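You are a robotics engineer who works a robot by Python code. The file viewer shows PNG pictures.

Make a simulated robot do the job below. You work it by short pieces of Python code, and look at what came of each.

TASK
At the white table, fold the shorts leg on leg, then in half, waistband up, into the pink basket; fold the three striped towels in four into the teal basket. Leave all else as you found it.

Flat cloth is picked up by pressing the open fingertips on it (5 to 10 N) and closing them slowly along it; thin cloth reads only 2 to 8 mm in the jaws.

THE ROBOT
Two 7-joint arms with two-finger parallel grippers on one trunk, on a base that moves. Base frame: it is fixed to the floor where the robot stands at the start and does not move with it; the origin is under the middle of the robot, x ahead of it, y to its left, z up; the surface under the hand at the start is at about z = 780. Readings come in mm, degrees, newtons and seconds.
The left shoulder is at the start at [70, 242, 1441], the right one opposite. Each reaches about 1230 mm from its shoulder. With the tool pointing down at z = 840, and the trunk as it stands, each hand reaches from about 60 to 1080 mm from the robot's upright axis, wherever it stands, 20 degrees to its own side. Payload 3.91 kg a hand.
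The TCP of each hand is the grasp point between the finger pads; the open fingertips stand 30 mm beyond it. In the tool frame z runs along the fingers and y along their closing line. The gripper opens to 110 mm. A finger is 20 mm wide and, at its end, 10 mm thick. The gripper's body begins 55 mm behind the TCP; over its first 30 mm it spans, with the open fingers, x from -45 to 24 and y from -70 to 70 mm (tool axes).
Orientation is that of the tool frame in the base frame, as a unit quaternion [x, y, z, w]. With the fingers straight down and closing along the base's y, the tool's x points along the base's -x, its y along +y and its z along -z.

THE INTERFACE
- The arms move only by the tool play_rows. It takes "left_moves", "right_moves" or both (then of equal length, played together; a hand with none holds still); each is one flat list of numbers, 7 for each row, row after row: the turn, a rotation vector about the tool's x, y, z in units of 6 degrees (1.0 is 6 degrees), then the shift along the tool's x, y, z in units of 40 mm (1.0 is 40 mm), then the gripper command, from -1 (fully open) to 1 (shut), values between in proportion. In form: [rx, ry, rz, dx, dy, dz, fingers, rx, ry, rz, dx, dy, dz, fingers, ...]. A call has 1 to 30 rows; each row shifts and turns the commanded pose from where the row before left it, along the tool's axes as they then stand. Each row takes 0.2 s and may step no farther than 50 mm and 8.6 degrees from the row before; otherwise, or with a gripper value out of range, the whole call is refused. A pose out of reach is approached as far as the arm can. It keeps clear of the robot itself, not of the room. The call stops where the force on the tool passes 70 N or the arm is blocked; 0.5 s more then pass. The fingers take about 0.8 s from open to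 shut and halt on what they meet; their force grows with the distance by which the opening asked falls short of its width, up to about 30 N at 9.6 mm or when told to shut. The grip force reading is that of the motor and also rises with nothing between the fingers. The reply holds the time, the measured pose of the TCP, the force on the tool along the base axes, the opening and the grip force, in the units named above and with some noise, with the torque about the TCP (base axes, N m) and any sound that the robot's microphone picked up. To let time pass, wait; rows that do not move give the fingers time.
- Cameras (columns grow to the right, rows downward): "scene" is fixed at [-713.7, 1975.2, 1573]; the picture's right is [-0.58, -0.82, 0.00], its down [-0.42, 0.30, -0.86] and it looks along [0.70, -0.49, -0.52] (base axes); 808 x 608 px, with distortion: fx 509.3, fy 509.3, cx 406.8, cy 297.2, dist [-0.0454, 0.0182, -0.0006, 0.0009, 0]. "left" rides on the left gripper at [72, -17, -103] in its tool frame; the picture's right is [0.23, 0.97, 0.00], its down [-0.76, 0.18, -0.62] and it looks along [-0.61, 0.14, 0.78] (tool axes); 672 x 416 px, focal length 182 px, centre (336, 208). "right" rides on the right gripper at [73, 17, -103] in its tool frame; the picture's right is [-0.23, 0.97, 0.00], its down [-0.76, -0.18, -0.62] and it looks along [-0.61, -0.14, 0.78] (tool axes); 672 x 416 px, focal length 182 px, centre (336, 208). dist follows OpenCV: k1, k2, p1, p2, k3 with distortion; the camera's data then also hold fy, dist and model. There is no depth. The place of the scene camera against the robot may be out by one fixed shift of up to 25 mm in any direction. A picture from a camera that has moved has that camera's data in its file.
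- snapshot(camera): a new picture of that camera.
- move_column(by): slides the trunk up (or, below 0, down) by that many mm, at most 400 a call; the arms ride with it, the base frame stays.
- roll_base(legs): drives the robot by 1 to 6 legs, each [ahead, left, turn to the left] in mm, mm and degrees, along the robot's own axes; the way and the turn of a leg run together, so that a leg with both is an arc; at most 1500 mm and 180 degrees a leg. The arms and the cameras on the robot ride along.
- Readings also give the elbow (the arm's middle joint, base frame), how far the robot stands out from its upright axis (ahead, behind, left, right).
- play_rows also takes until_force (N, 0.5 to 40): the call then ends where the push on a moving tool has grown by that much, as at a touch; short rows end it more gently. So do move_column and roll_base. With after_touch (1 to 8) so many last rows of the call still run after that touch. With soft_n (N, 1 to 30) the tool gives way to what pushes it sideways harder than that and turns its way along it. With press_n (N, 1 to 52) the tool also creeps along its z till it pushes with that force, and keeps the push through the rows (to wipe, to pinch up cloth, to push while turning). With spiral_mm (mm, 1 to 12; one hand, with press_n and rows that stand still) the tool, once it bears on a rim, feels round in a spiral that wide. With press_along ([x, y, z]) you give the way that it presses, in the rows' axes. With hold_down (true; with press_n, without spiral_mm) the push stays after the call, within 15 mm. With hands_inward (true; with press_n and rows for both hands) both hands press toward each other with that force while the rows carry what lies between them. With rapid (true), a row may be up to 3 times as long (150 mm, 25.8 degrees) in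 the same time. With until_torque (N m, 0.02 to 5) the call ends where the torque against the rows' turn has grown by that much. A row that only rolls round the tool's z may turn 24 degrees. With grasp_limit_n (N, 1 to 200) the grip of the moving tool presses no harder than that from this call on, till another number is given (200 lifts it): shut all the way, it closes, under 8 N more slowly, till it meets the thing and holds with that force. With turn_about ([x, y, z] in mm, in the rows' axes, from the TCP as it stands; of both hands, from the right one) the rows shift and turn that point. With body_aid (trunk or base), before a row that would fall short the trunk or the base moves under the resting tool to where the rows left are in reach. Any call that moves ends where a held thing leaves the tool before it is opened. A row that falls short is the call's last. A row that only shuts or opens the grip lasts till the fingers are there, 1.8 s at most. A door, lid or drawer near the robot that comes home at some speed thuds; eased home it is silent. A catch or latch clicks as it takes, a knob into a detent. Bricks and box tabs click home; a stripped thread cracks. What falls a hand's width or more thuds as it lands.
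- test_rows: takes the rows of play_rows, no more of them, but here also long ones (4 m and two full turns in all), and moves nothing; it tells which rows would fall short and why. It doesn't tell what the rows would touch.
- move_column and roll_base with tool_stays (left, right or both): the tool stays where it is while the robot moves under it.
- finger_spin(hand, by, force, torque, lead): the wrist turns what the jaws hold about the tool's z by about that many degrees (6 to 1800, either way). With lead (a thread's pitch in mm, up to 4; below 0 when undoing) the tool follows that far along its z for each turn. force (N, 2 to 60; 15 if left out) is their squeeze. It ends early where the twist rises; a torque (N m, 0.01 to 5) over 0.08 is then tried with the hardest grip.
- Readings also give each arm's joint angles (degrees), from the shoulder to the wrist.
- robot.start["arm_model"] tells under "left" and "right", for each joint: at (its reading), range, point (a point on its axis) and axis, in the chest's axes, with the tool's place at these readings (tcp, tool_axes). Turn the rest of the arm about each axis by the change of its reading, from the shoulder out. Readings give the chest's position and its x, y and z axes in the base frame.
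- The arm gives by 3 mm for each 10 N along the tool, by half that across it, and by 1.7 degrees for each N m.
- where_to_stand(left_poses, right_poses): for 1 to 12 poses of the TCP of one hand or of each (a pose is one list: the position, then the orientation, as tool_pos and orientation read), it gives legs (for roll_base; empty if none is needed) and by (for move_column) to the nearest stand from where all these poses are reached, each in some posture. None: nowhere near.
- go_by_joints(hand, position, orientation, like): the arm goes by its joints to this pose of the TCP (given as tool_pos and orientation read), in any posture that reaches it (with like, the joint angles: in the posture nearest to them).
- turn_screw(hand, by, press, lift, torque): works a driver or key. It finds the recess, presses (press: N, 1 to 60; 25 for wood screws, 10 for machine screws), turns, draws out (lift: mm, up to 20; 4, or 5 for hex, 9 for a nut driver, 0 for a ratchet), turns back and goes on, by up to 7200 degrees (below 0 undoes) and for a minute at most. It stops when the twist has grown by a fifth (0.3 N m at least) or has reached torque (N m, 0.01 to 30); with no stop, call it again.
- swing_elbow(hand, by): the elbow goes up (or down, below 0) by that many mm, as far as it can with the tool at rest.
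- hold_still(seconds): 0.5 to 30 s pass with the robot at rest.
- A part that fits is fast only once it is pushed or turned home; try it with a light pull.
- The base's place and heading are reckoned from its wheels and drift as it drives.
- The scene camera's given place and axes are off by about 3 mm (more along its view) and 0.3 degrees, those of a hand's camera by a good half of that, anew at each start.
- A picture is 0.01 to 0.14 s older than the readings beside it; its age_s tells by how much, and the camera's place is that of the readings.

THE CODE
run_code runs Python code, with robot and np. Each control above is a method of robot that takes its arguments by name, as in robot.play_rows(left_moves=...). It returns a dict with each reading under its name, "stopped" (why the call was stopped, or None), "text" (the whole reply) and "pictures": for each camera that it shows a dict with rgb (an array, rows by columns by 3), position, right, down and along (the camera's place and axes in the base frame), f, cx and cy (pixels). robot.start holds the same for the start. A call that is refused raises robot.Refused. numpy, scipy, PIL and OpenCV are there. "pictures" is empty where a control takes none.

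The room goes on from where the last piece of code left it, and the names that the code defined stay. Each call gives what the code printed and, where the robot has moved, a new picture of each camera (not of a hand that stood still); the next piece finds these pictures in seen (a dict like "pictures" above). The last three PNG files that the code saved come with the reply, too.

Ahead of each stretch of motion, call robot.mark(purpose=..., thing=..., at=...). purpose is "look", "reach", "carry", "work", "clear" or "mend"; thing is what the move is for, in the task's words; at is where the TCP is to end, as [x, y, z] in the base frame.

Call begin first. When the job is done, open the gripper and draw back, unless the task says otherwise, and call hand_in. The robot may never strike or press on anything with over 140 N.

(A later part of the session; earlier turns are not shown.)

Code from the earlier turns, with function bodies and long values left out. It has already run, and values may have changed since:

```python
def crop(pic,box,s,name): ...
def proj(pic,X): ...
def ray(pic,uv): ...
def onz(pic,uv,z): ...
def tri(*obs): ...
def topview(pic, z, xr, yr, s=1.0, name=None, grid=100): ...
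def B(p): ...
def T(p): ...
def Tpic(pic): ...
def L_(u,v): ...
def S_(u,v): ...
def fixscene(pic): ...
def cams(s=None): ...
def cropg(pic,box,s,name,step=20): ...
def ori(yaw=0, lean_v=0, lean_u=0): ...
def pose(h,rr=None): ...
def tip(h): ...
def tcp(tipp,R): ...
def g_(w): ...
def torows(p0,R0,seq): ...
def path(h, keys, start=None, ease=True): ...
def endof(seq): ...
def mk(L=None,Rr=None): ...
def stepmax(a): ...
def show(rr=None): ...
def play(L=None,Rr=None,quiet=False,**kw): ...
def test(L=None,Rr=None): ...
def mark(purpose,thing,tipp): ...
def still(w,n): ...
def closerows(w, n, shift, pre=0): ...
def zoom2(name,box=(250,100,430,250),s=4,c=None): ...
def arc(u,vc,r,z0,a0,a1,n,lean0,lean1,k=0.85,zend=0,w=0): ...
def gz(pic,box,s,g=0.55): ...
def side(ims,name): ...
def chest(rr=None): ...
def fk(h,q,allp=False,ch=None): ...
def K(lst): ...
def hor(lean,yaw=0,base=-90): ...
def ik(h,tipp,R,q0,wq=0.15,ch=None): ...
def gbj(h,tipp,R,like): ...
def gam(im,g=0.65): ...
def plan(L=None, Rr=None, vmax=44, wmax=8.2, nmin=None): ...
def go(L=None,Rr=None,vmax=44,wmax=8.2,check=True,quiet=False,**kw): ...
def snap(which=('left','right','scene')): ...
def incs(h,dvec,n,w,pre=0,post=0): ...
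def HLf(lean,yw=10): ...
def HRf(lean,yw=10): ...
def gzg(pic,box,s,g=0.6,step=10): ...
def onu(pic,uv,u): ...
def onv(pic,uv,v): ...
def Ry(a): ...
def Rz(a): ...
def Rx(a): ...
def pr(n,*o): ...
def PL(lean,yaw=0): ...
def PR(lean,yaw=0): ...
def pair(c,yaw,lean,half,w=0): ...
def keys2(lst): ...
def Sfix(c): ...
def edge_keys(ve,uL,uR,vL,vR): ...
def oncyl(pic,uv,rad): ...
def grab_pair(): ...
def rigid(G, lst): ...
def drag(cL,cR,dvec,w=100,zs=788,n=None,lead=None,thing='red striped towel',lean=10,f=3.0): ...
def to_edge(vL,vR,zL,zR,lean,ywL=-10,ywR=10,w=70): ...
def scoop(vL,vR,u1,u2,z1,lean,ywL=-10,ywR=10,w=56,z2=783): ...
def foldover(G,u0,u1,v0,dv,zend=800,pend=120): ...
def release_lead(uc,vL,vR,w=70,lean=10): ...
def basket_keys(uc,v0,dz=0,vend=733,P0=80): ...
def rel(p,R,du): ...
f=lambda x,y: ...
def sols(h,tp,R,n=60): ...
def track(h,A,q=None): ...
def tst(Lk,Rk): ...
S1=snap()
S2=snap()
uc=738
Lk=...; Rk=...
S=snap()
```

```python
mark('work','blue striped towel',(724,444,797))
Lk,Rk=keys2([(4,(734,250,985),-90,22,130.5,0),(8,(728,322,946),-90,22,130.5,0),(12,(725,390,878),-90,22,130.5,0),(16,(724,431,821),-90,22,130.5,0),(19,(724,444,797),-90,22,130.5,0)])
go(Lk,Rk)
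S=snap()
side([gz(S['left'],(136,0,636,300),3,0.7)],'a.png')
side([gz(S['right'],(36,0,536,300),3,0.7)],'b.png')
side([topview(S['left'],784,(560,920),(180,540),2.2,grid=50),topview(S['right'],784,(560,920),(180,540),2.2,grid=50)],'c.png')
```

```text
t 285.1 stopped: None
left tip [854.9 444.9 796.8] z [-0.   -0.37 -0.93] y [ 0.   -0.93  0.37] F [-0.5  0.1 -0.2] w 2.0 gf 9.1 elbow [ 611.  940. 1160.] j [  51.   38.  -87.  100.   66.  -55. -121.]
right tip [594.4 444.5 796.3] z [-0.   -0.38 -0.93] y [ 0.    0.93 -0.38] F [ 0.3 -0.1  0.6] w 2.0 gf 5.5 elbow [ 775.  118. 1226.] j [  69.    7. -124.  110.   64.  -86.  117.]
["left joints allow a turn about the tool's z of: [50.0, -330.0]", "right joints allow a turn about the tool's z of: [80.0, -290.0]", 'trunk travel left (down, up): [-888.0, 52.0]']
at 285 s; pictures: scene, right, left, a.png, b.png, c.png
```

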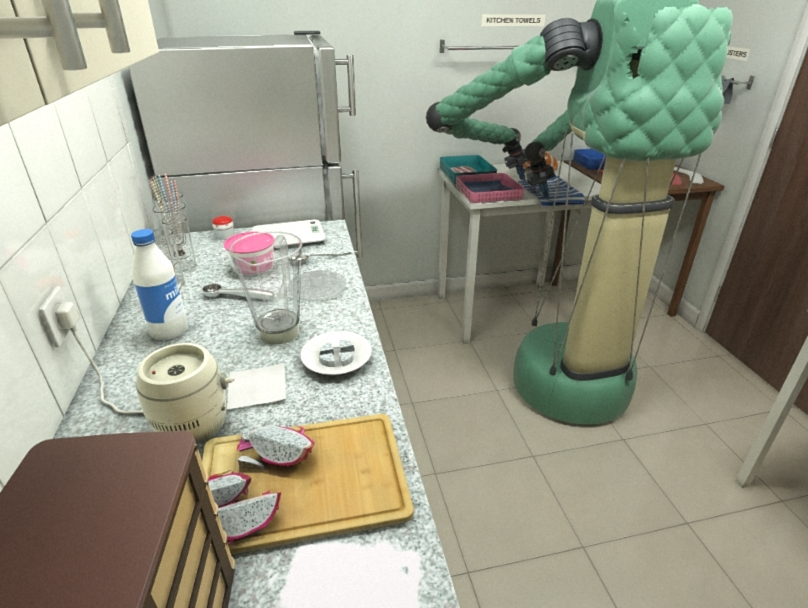

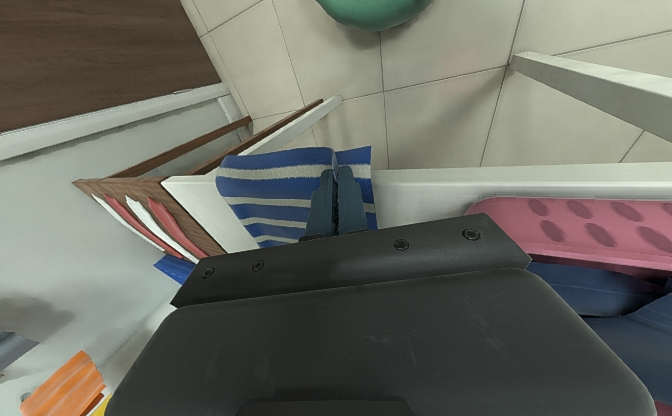

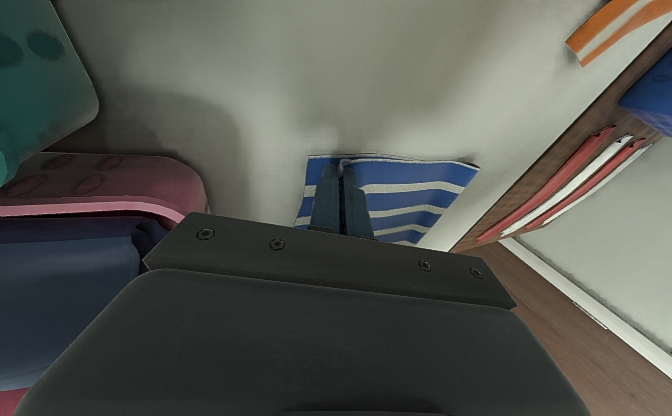

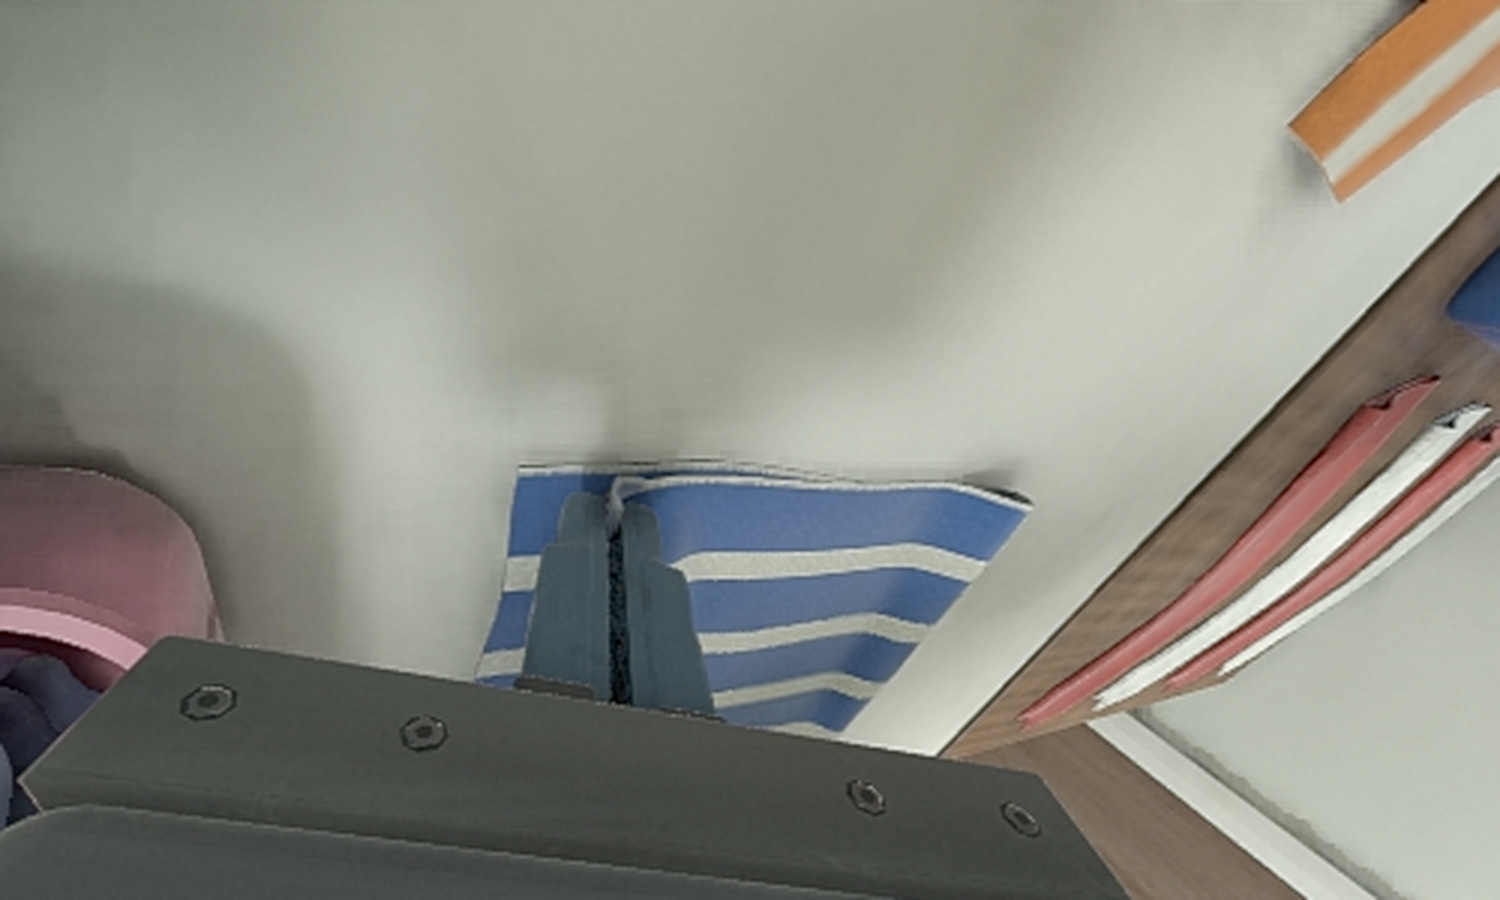

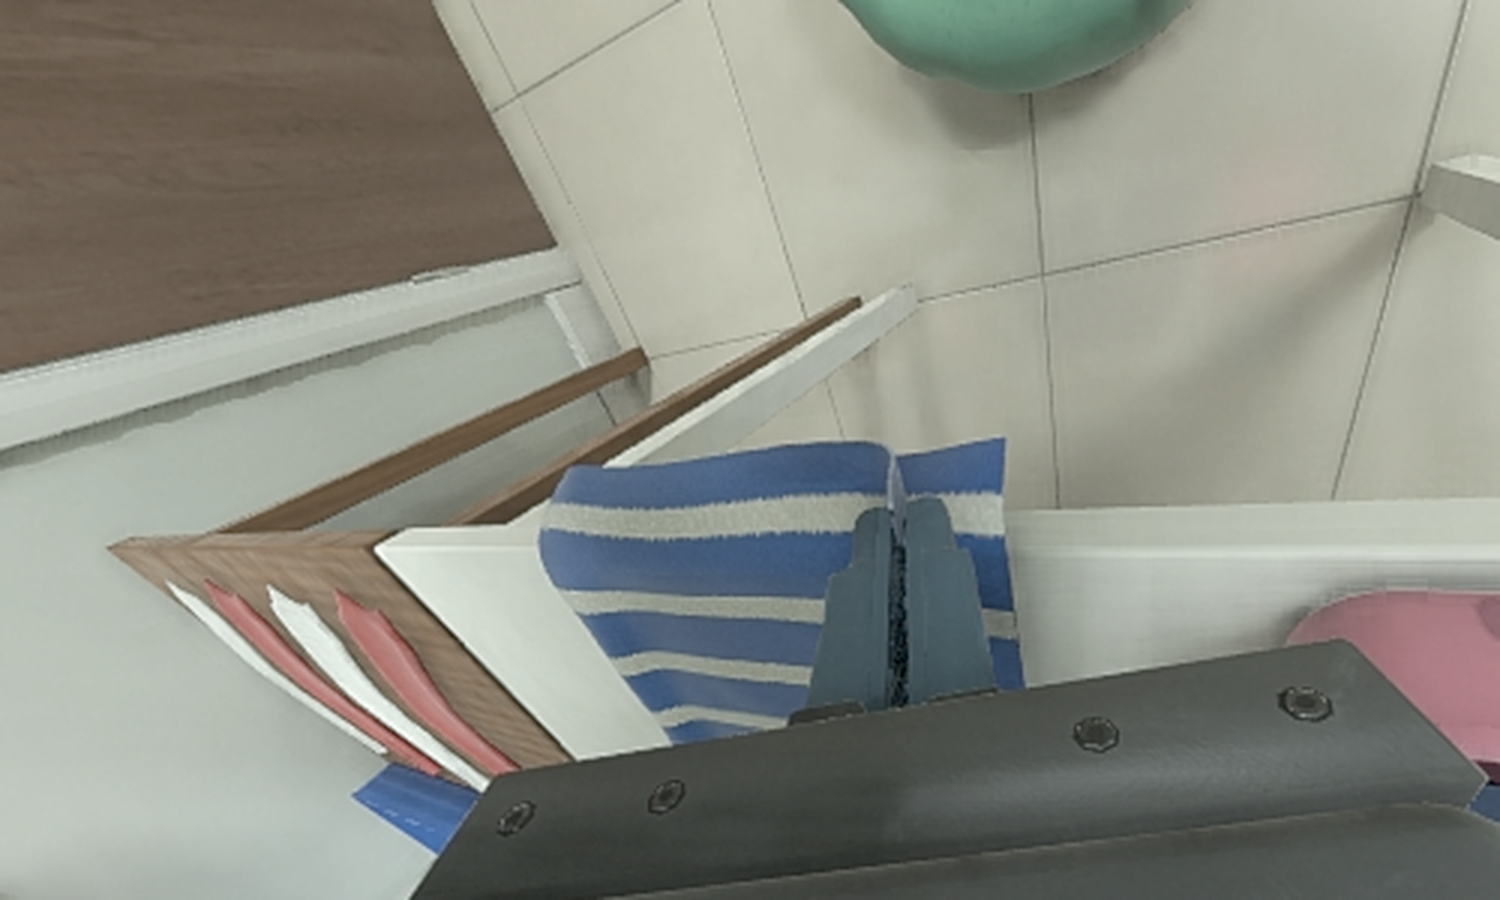

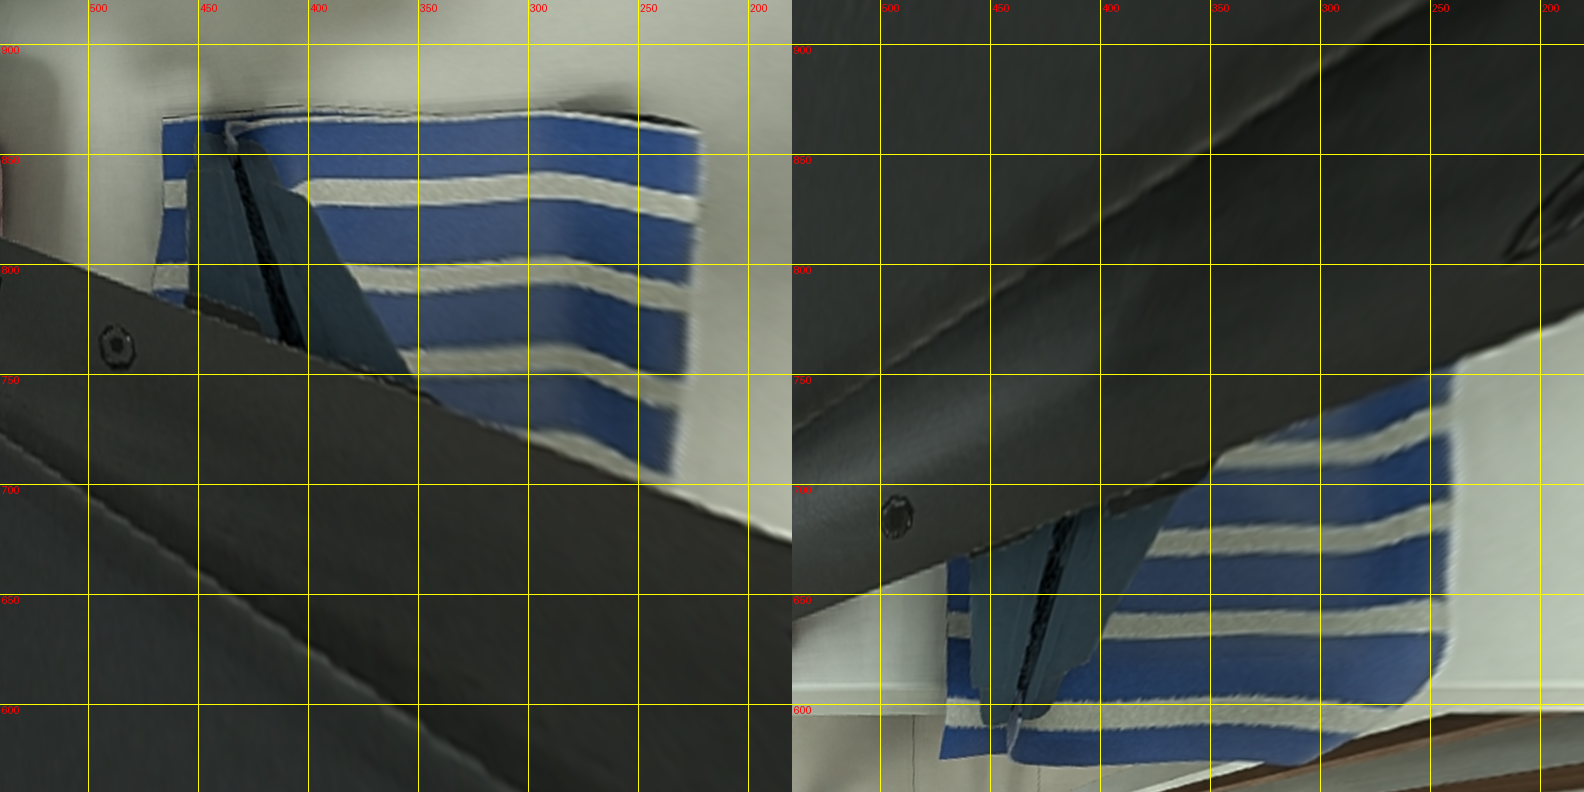

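```python
mark('clear','blue striped towel',(724,462,830))
ve=444.5;uL=855;uR=594;vL=441;vR=272
Lk=[(2,(uL,ve+1,798),PL(22,-90),24),(6,(uL-3,ve+20,828),PL(22,-90),34),(14,(740,ve+18,875),PL(36,-52),50),(21,(574,vL+10,850),PL(62,-16),70),(27,(552,vL+8,770),PL(92,-10),76)]
Rk=[(2,(uR,ve+1,798),PR(22,-90),24),(6,(uR-3,ve+20,828),PR(22,-90),34),(14,(565,vR+65,852),PR(28,-35),50),(21,(548,vR,820),PR(62,2),70),(27,(552,vR-8,770),PR(92,10),76)]
La,Ra=tst(Lk,Rk)
go([k for k in Lk],[k for k in Rk])
S=snap()
side([gz(S['left'],(136,0,536,300),3,0.7)],'a.png')
side([gz(S['right'],(136,0,536,300),3,0.7)],'b.png')
side([gz(S['scene'],(500,150,620,230),9,0.8)],'c.png')
```

```text
28 every row is in reach
t 292.1 stopped: None
left tip [551.6 449.2 769.4] z [ 0.98 -0.18  0.03] y [-0.03  0.    1.  ] F [-1.3  0.5  0.2] w 75.1 gf 0.0 elbow [160. 901. 988.] j [ -15.   34.  -64.  104. -106.  -61.   27.]
right tip [552.2 264.3 770.2] z [0.98 0.17 0.03] y [ 0.03  0.01 -1.  ] F [ 0.1 -0.7  1.1] w 76.5 gf 0.0 elbow [ 566. -107. 1057.] j [  39.   31. -137.  106.  -68. -113.   34.]
["left joints allow a turn about the tool's z of: [230.0, -140.0]", "right joints allow a turn about the tool's z of: [140.0, -200.0]", 'trunk travel left (down, up): [-888.0, 52.0]']
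at 292 s; pictures: scene, right, left, a.png, b.png, c.png
```

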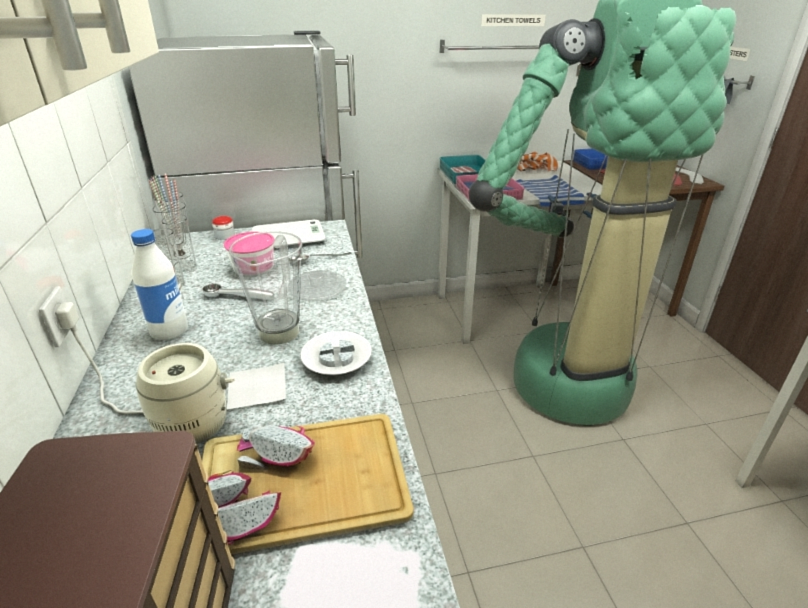

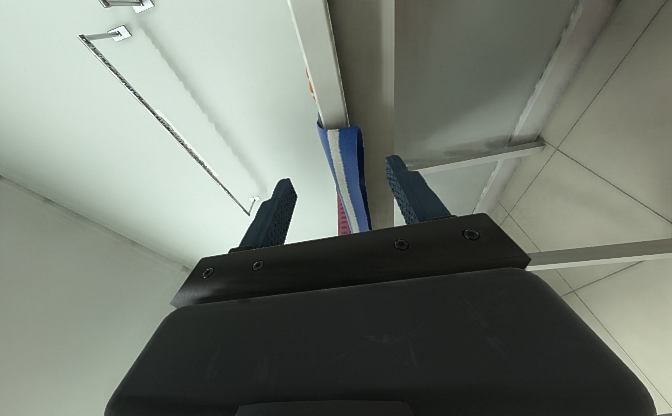

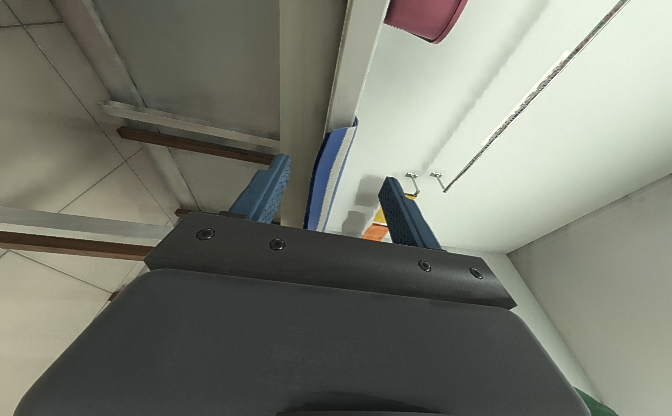

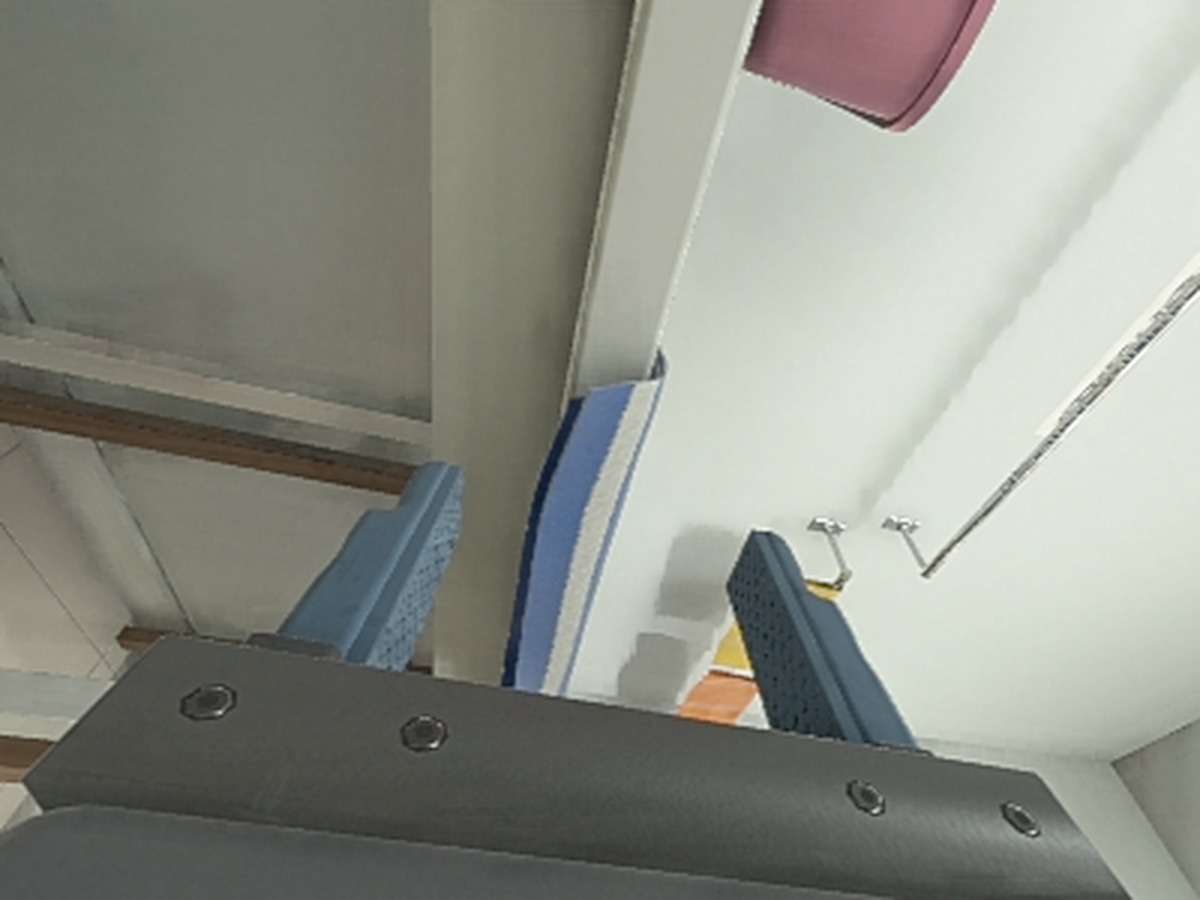

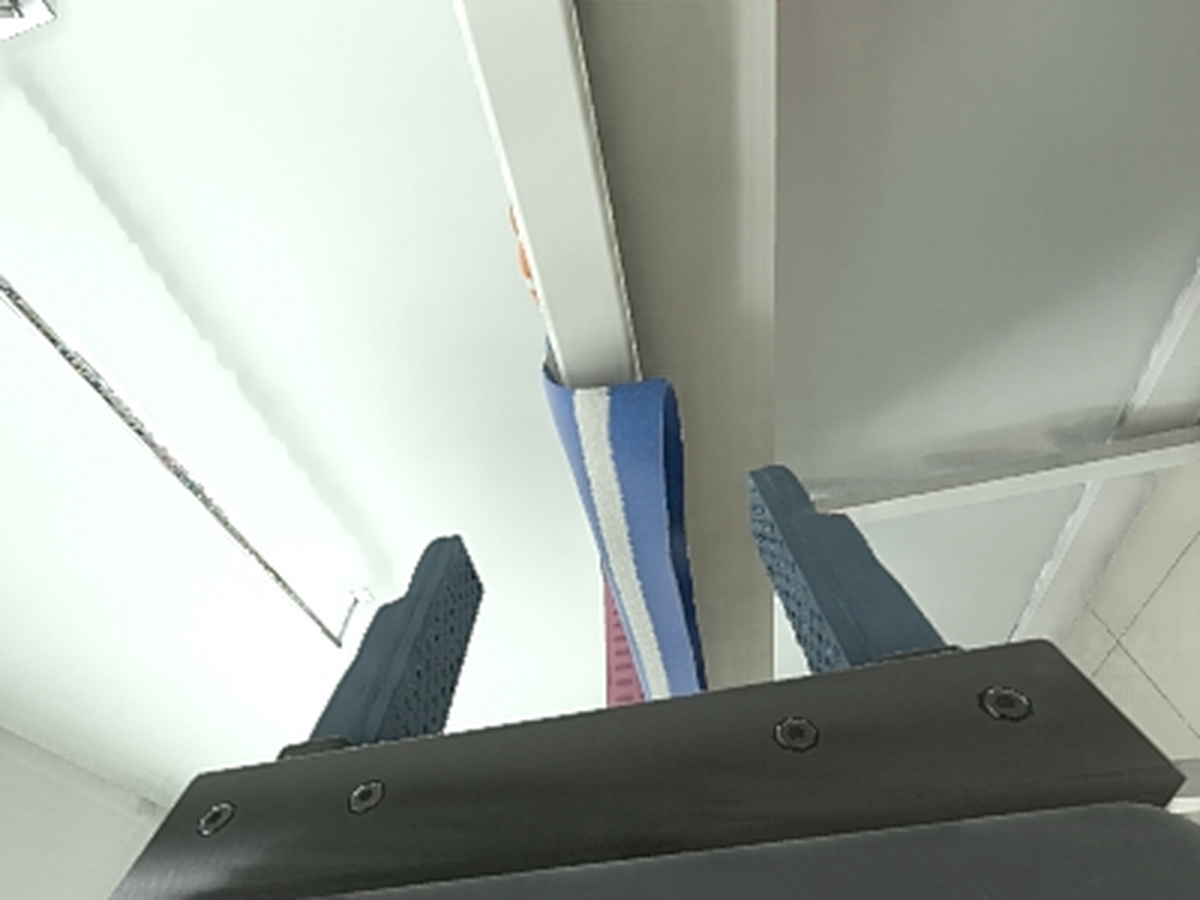

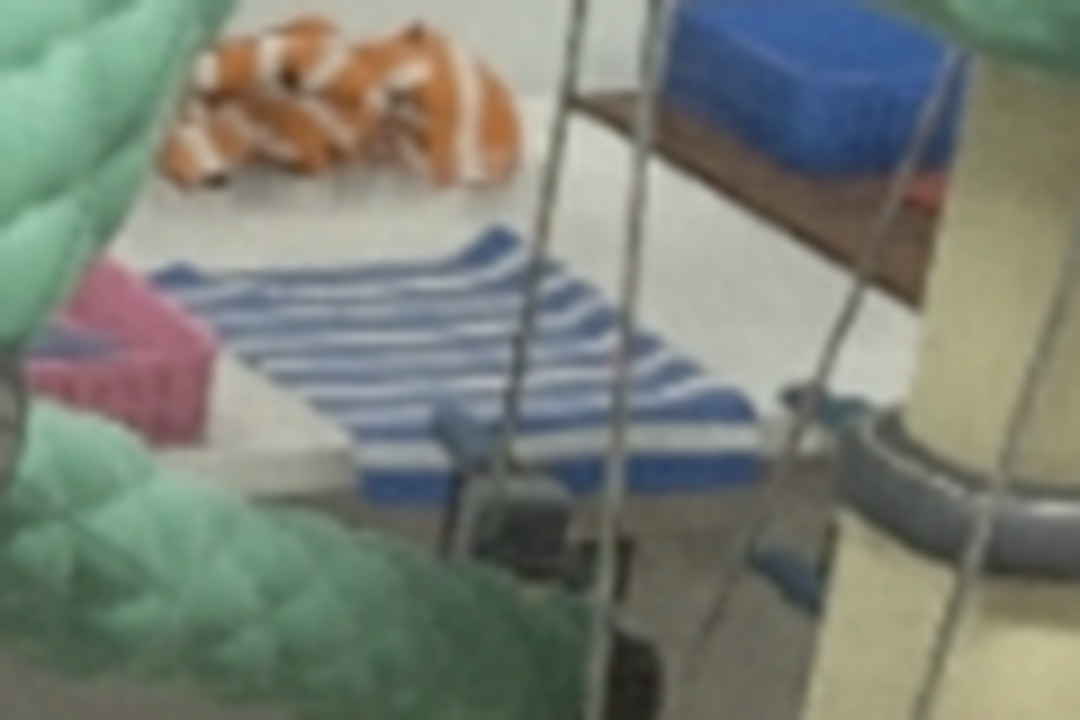

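```python
for u in (585,592,600):
    print(u,onu(S['right'],(362.7,131),u).round(1),onu(S['right'],(364,175),u).round(1),onu(S['left'],(326,133.3),u).round(1),onu(S['left'],(310,175),u).round(1),onu(S['scene'],(500+360/9,150+503/9),u).round(1))
pr('cornerL',(S['left'],(326,133.3)),(S['scene'],(500+360/9,150+503/9)))
pr('cornerR',(S['right'],(360,127)),(S['scene'],(500+765/9,150+485/9)))
```

```text
585 [585.  245.7 742.1] [585.  292.7 746.5] [585.  467.2 755.8] [585.  418.4 747.9] [585.  487.8 758.9]
592 [592.  249.2 741.7] [592.  298.4 746.3] [592.  463.7 756.2] [592.  412.7 747.9] [592.  484.  755.9]
600 [600.  253.2 741.3] [600.  304.9 746.2] [600.  459.7 756.6] [600.  406.1 747.8] [600.  479.7 752.6]
cornerL [591.3 474.1 755.2] 11.2
cornerR [601.2 249.5 743.1] 0.1
at 292 s; pictures: none, as the robot has not moved
```

```python
def scoop2(vL,vR,lean=92,ywL=-10,ywR=10,w=76,u0=617,z0=769,u2=598):
    def ks(v,Pf,yw):
        R=Pf(lean,yw)
        return [(4,(u0,v,z0),R,w),(7,(606,v,z0+5),R,w-14),(9,(601,v,780),R,36),(11,(u2,v,783),R,10),(12,(u2,v,783),R,0),(15,(u2,v,783),R,0)]
    return go(ks(vL,PL,ywL),ks(vR,PR,ywR))
mark('reach','blue striped towel',(598,360,783))
scoop2(443,277)
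S=snap()
side([gz(S['left'],(256,90,416,250),5,0.7),gz(S['right'],(256,90,416,250),5,0.7)],'a.png')
side([gz(S['scene'],(500,150,620,230),9,0.8)],'c.png')
```

```text
t 300.4 stopped: None
left tip [598.1 443.6 783.4] z [ 0.99 -0.17  0.03] y [-0.03  0.    1.  ] F [-1.5  0.4 -0.3] w 2.7 gf 30.1 elbow [179. 893. 979.] j [ -13.   33.  -62.  105. -102.  -58.   24.]
right tip [597.6 277.1 783.1] z [0.98 0.18 0.04] y [ 0.04  0.01 -1.  ] F [ 0.7 -0.3  0.7] w 3.1 gf 12.0 elbow [ 490. -165. 1050.] j [  30.   39. -118.  107.  -76.  -97.   29.]
["left joints allow a turn about the tool's z of: [230.0, -140.0]", "right joints allow a turn about the tool's z of: [140.0, -200.0]", 'trunk travel left (down, up): [-888.0, 52.0]']
at 300 s; pictures: scene, right, left, a.png, c.png
```

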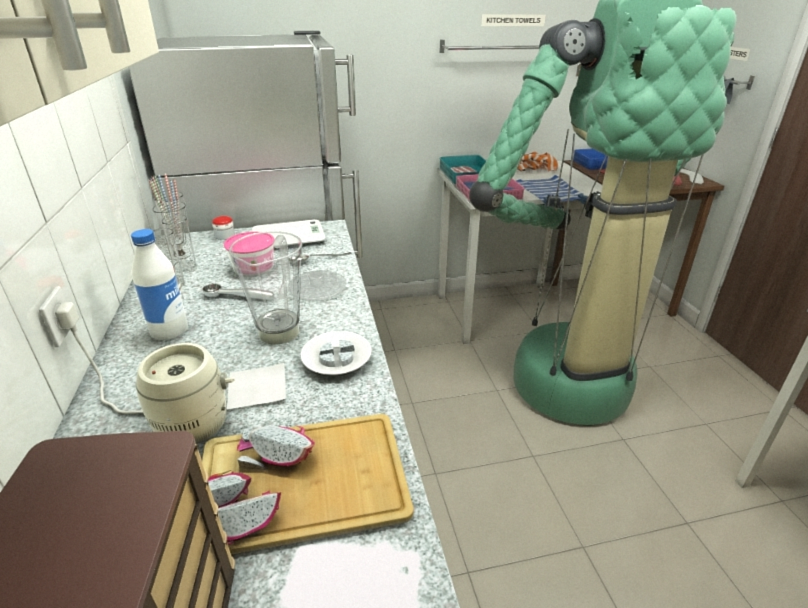

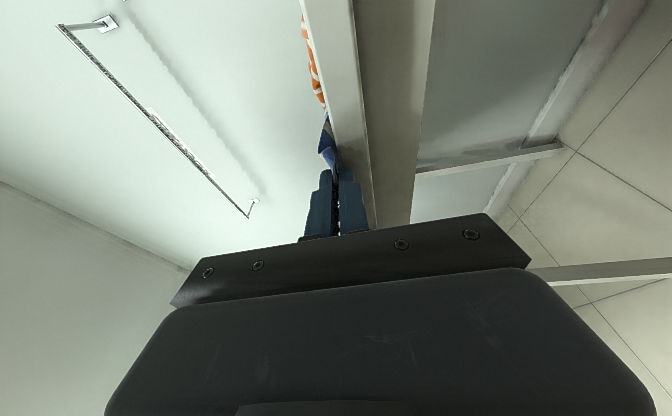

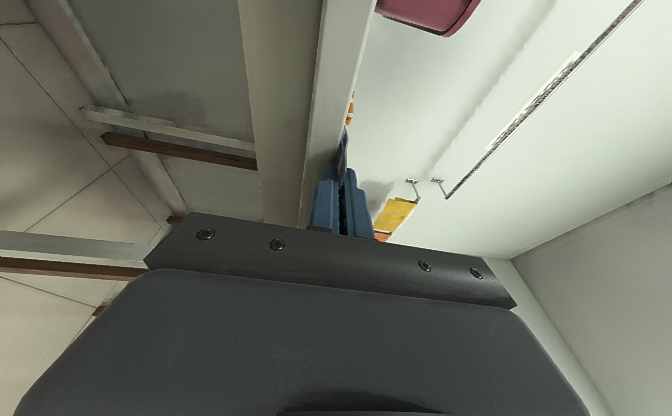

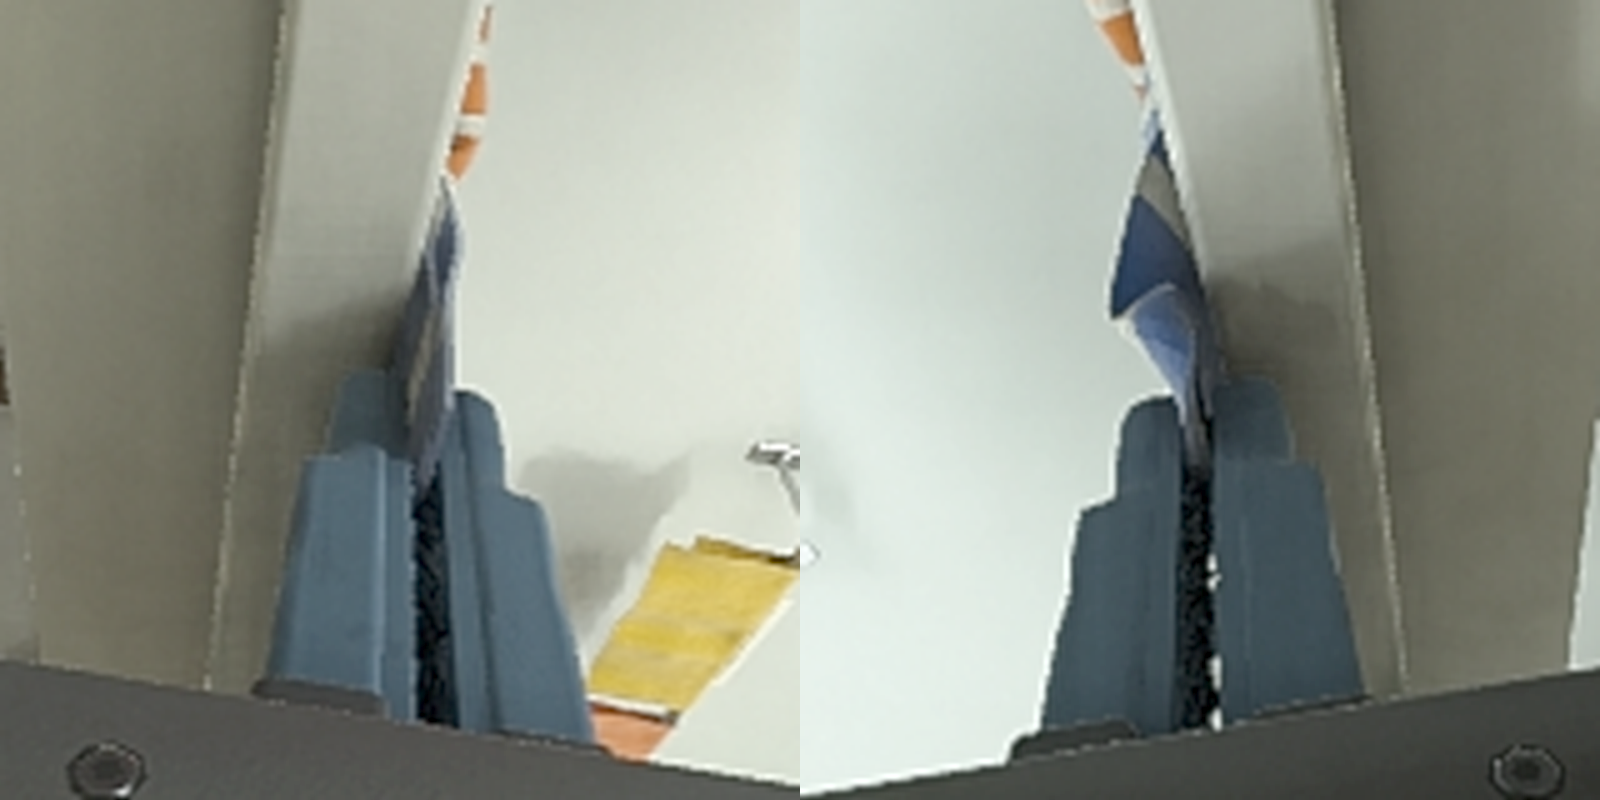

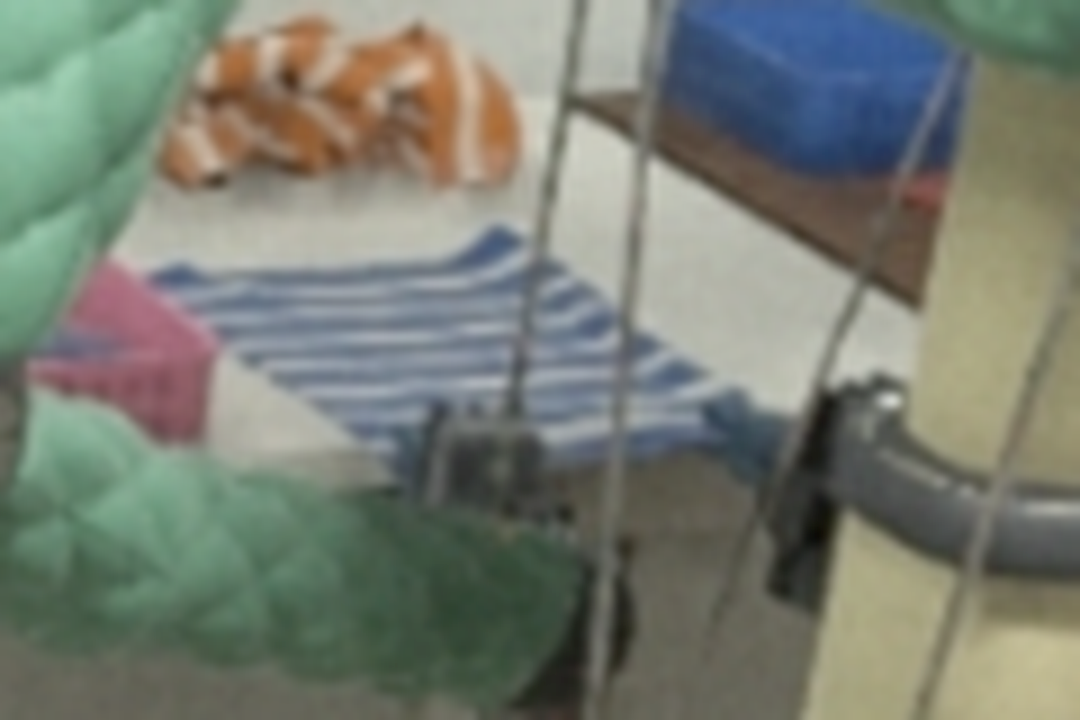

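```python
def intool(h,pic,uv,x=10):
    p,R=pose(h);o=R.inv().apply(pic['position']-p);d=R.inv().apply(ray(pic,uv));s=(x-o[0])/d[0];return (o+s*d).round(1)
print(intool('left',S['left'],(341,188)),intool('left',S['left'],(337,165)),intool('right',S['right'],(335,184)),intool('right',S['right'],(339,166)))
def foldkeys(u0,u1,v0,dv,zend=800,pend=120):
    rr_=(u1-u0)/2;uc=(u0+u1)/2
    return [(4,(u0+5,v0,783+0.30*rr_),0,18,0),(8,(uc-0.55*rr_,v0+dv*.2,783+0.76*rr_),0,48,0),(12,(uc+0.04*rr_,v0+dv*.5,783+0.88*rr_),0,80,0),(16,(uc+0.66*rr_,v0+dv*.9,783+0.60*rr_),0,107,0),(20,(u1,v0+dv,zend),0,pend,0)]
G=grab_pair();v0=(tip('left')[1]+tip('right')[1])/2
tst(*rigid(G,foldkeys(598,839,v0,0)));
side([gz(S['left'],(316,140,366,210),12,0.5),gz(S['right'],(310,140,360,210),12,0.5)],'a.png')
```

```text
[10.   0.9 -2.6] [10.  -1.6 30.8] [10.   1.7  4.7] [10.   4.9 31.1]
20 every row is in reach
at 300 s; pictures: scene, a.png
```

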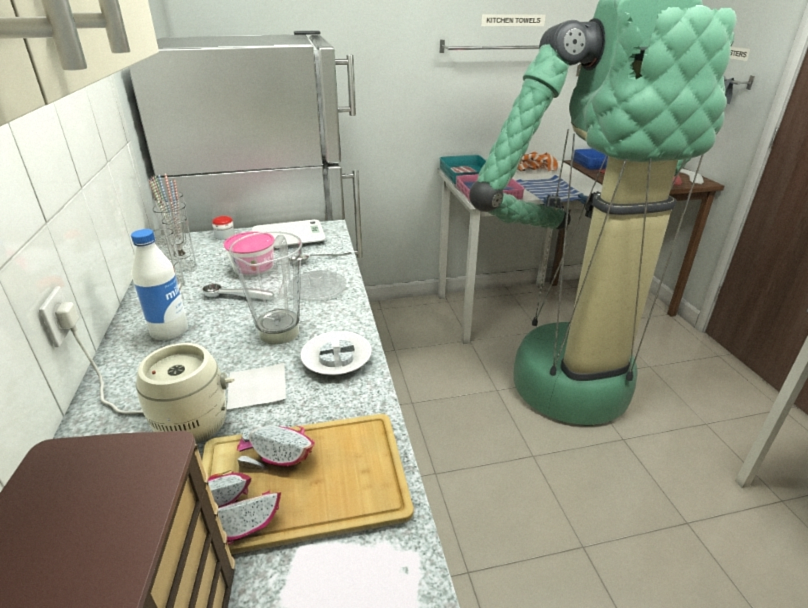

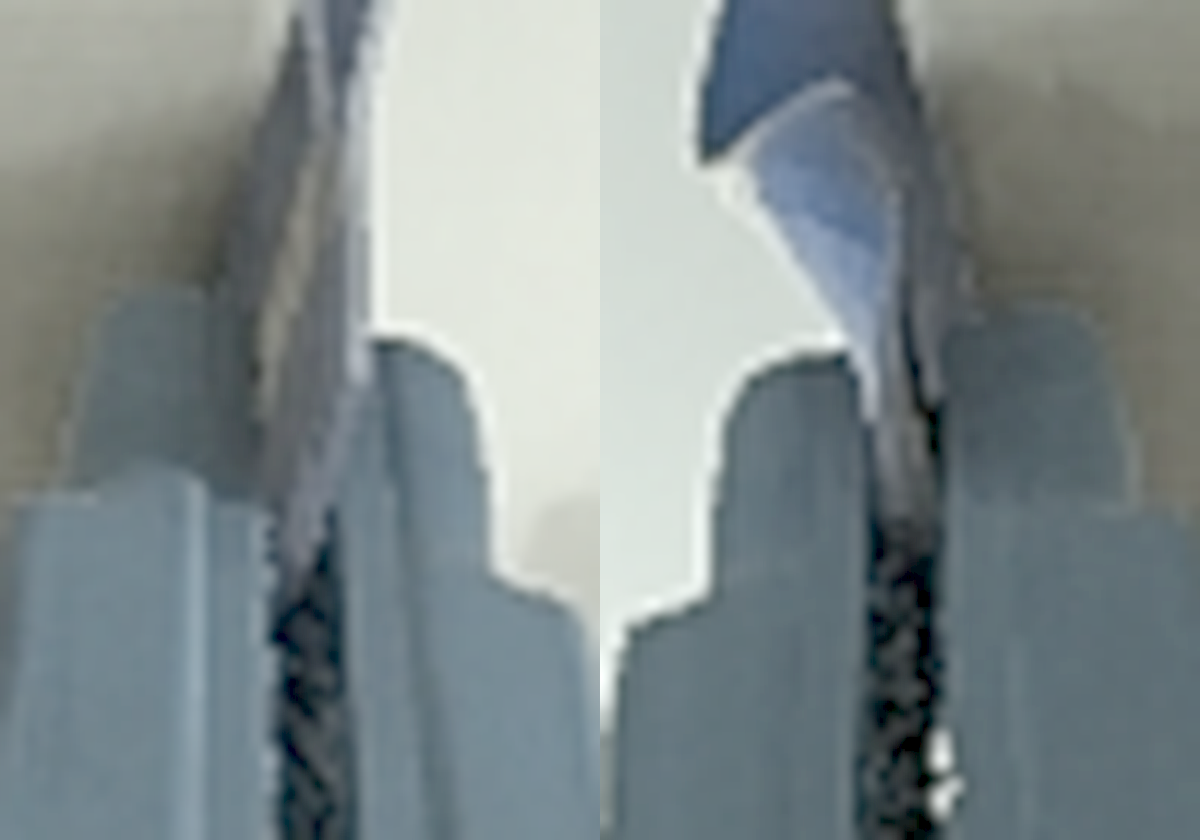

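```python
mark('work','blue striped towel',(838,v0,800))
fk_=foldkeys(598,838,v0,0);fk_=[(t,c,y,p,w) for (t,c,_,p,w),y in zip(fk_,(0,0.5,1.2,2,2.3))]
go(*rigid(G,fk_))
S=snap()
side([gz(S['left'],(136,0,536,300),2,0.7),gz(S['right'],(136,0,536,300),2,0.7)],'a.png')
side([topview(S['left'],786,(660,940),(200,520),2.4,grid=50),topview(S['right'],786,(660,940),(200,520),2.4,grid=50)],'b.png')
side([gz(S['scene'],(500,150,620,230),9,0.8)],'c.png')
```

```text
t 305.5 stopped: None
left tip [835.5 442.8 800. ] z [-0.45 -0.18 -0.87] y [ 0.88  0.03 -0.47] F [ 0.   0.2 -0.1] w 2.7 gf 29.9 elbow [ 549.  813. 1016.] j [  31.   22.  -52.   87.   64. -103.  -38.]
right tip [841.8 276.  800.8] z [-0.46  0.17 -0.87] y [-0.89 -0.03  0.46] F [-1.   0.3  0.3] w 3.1 gf 11.5 elbow [ 692. -135. 1227.] j [  63.   36. -100.   89.   96.  -72.  -39.]
["left joints allow a turn about the tool's z of: [130.0, -220.0]", "right joints allow a turn about the tool's z of: [210.0, -130.0]", 'trunk travel left (down, up): [-888.0, 52.0]']
at 306 s; pictures: scene, right, left, a.png, b.png, c.png
```

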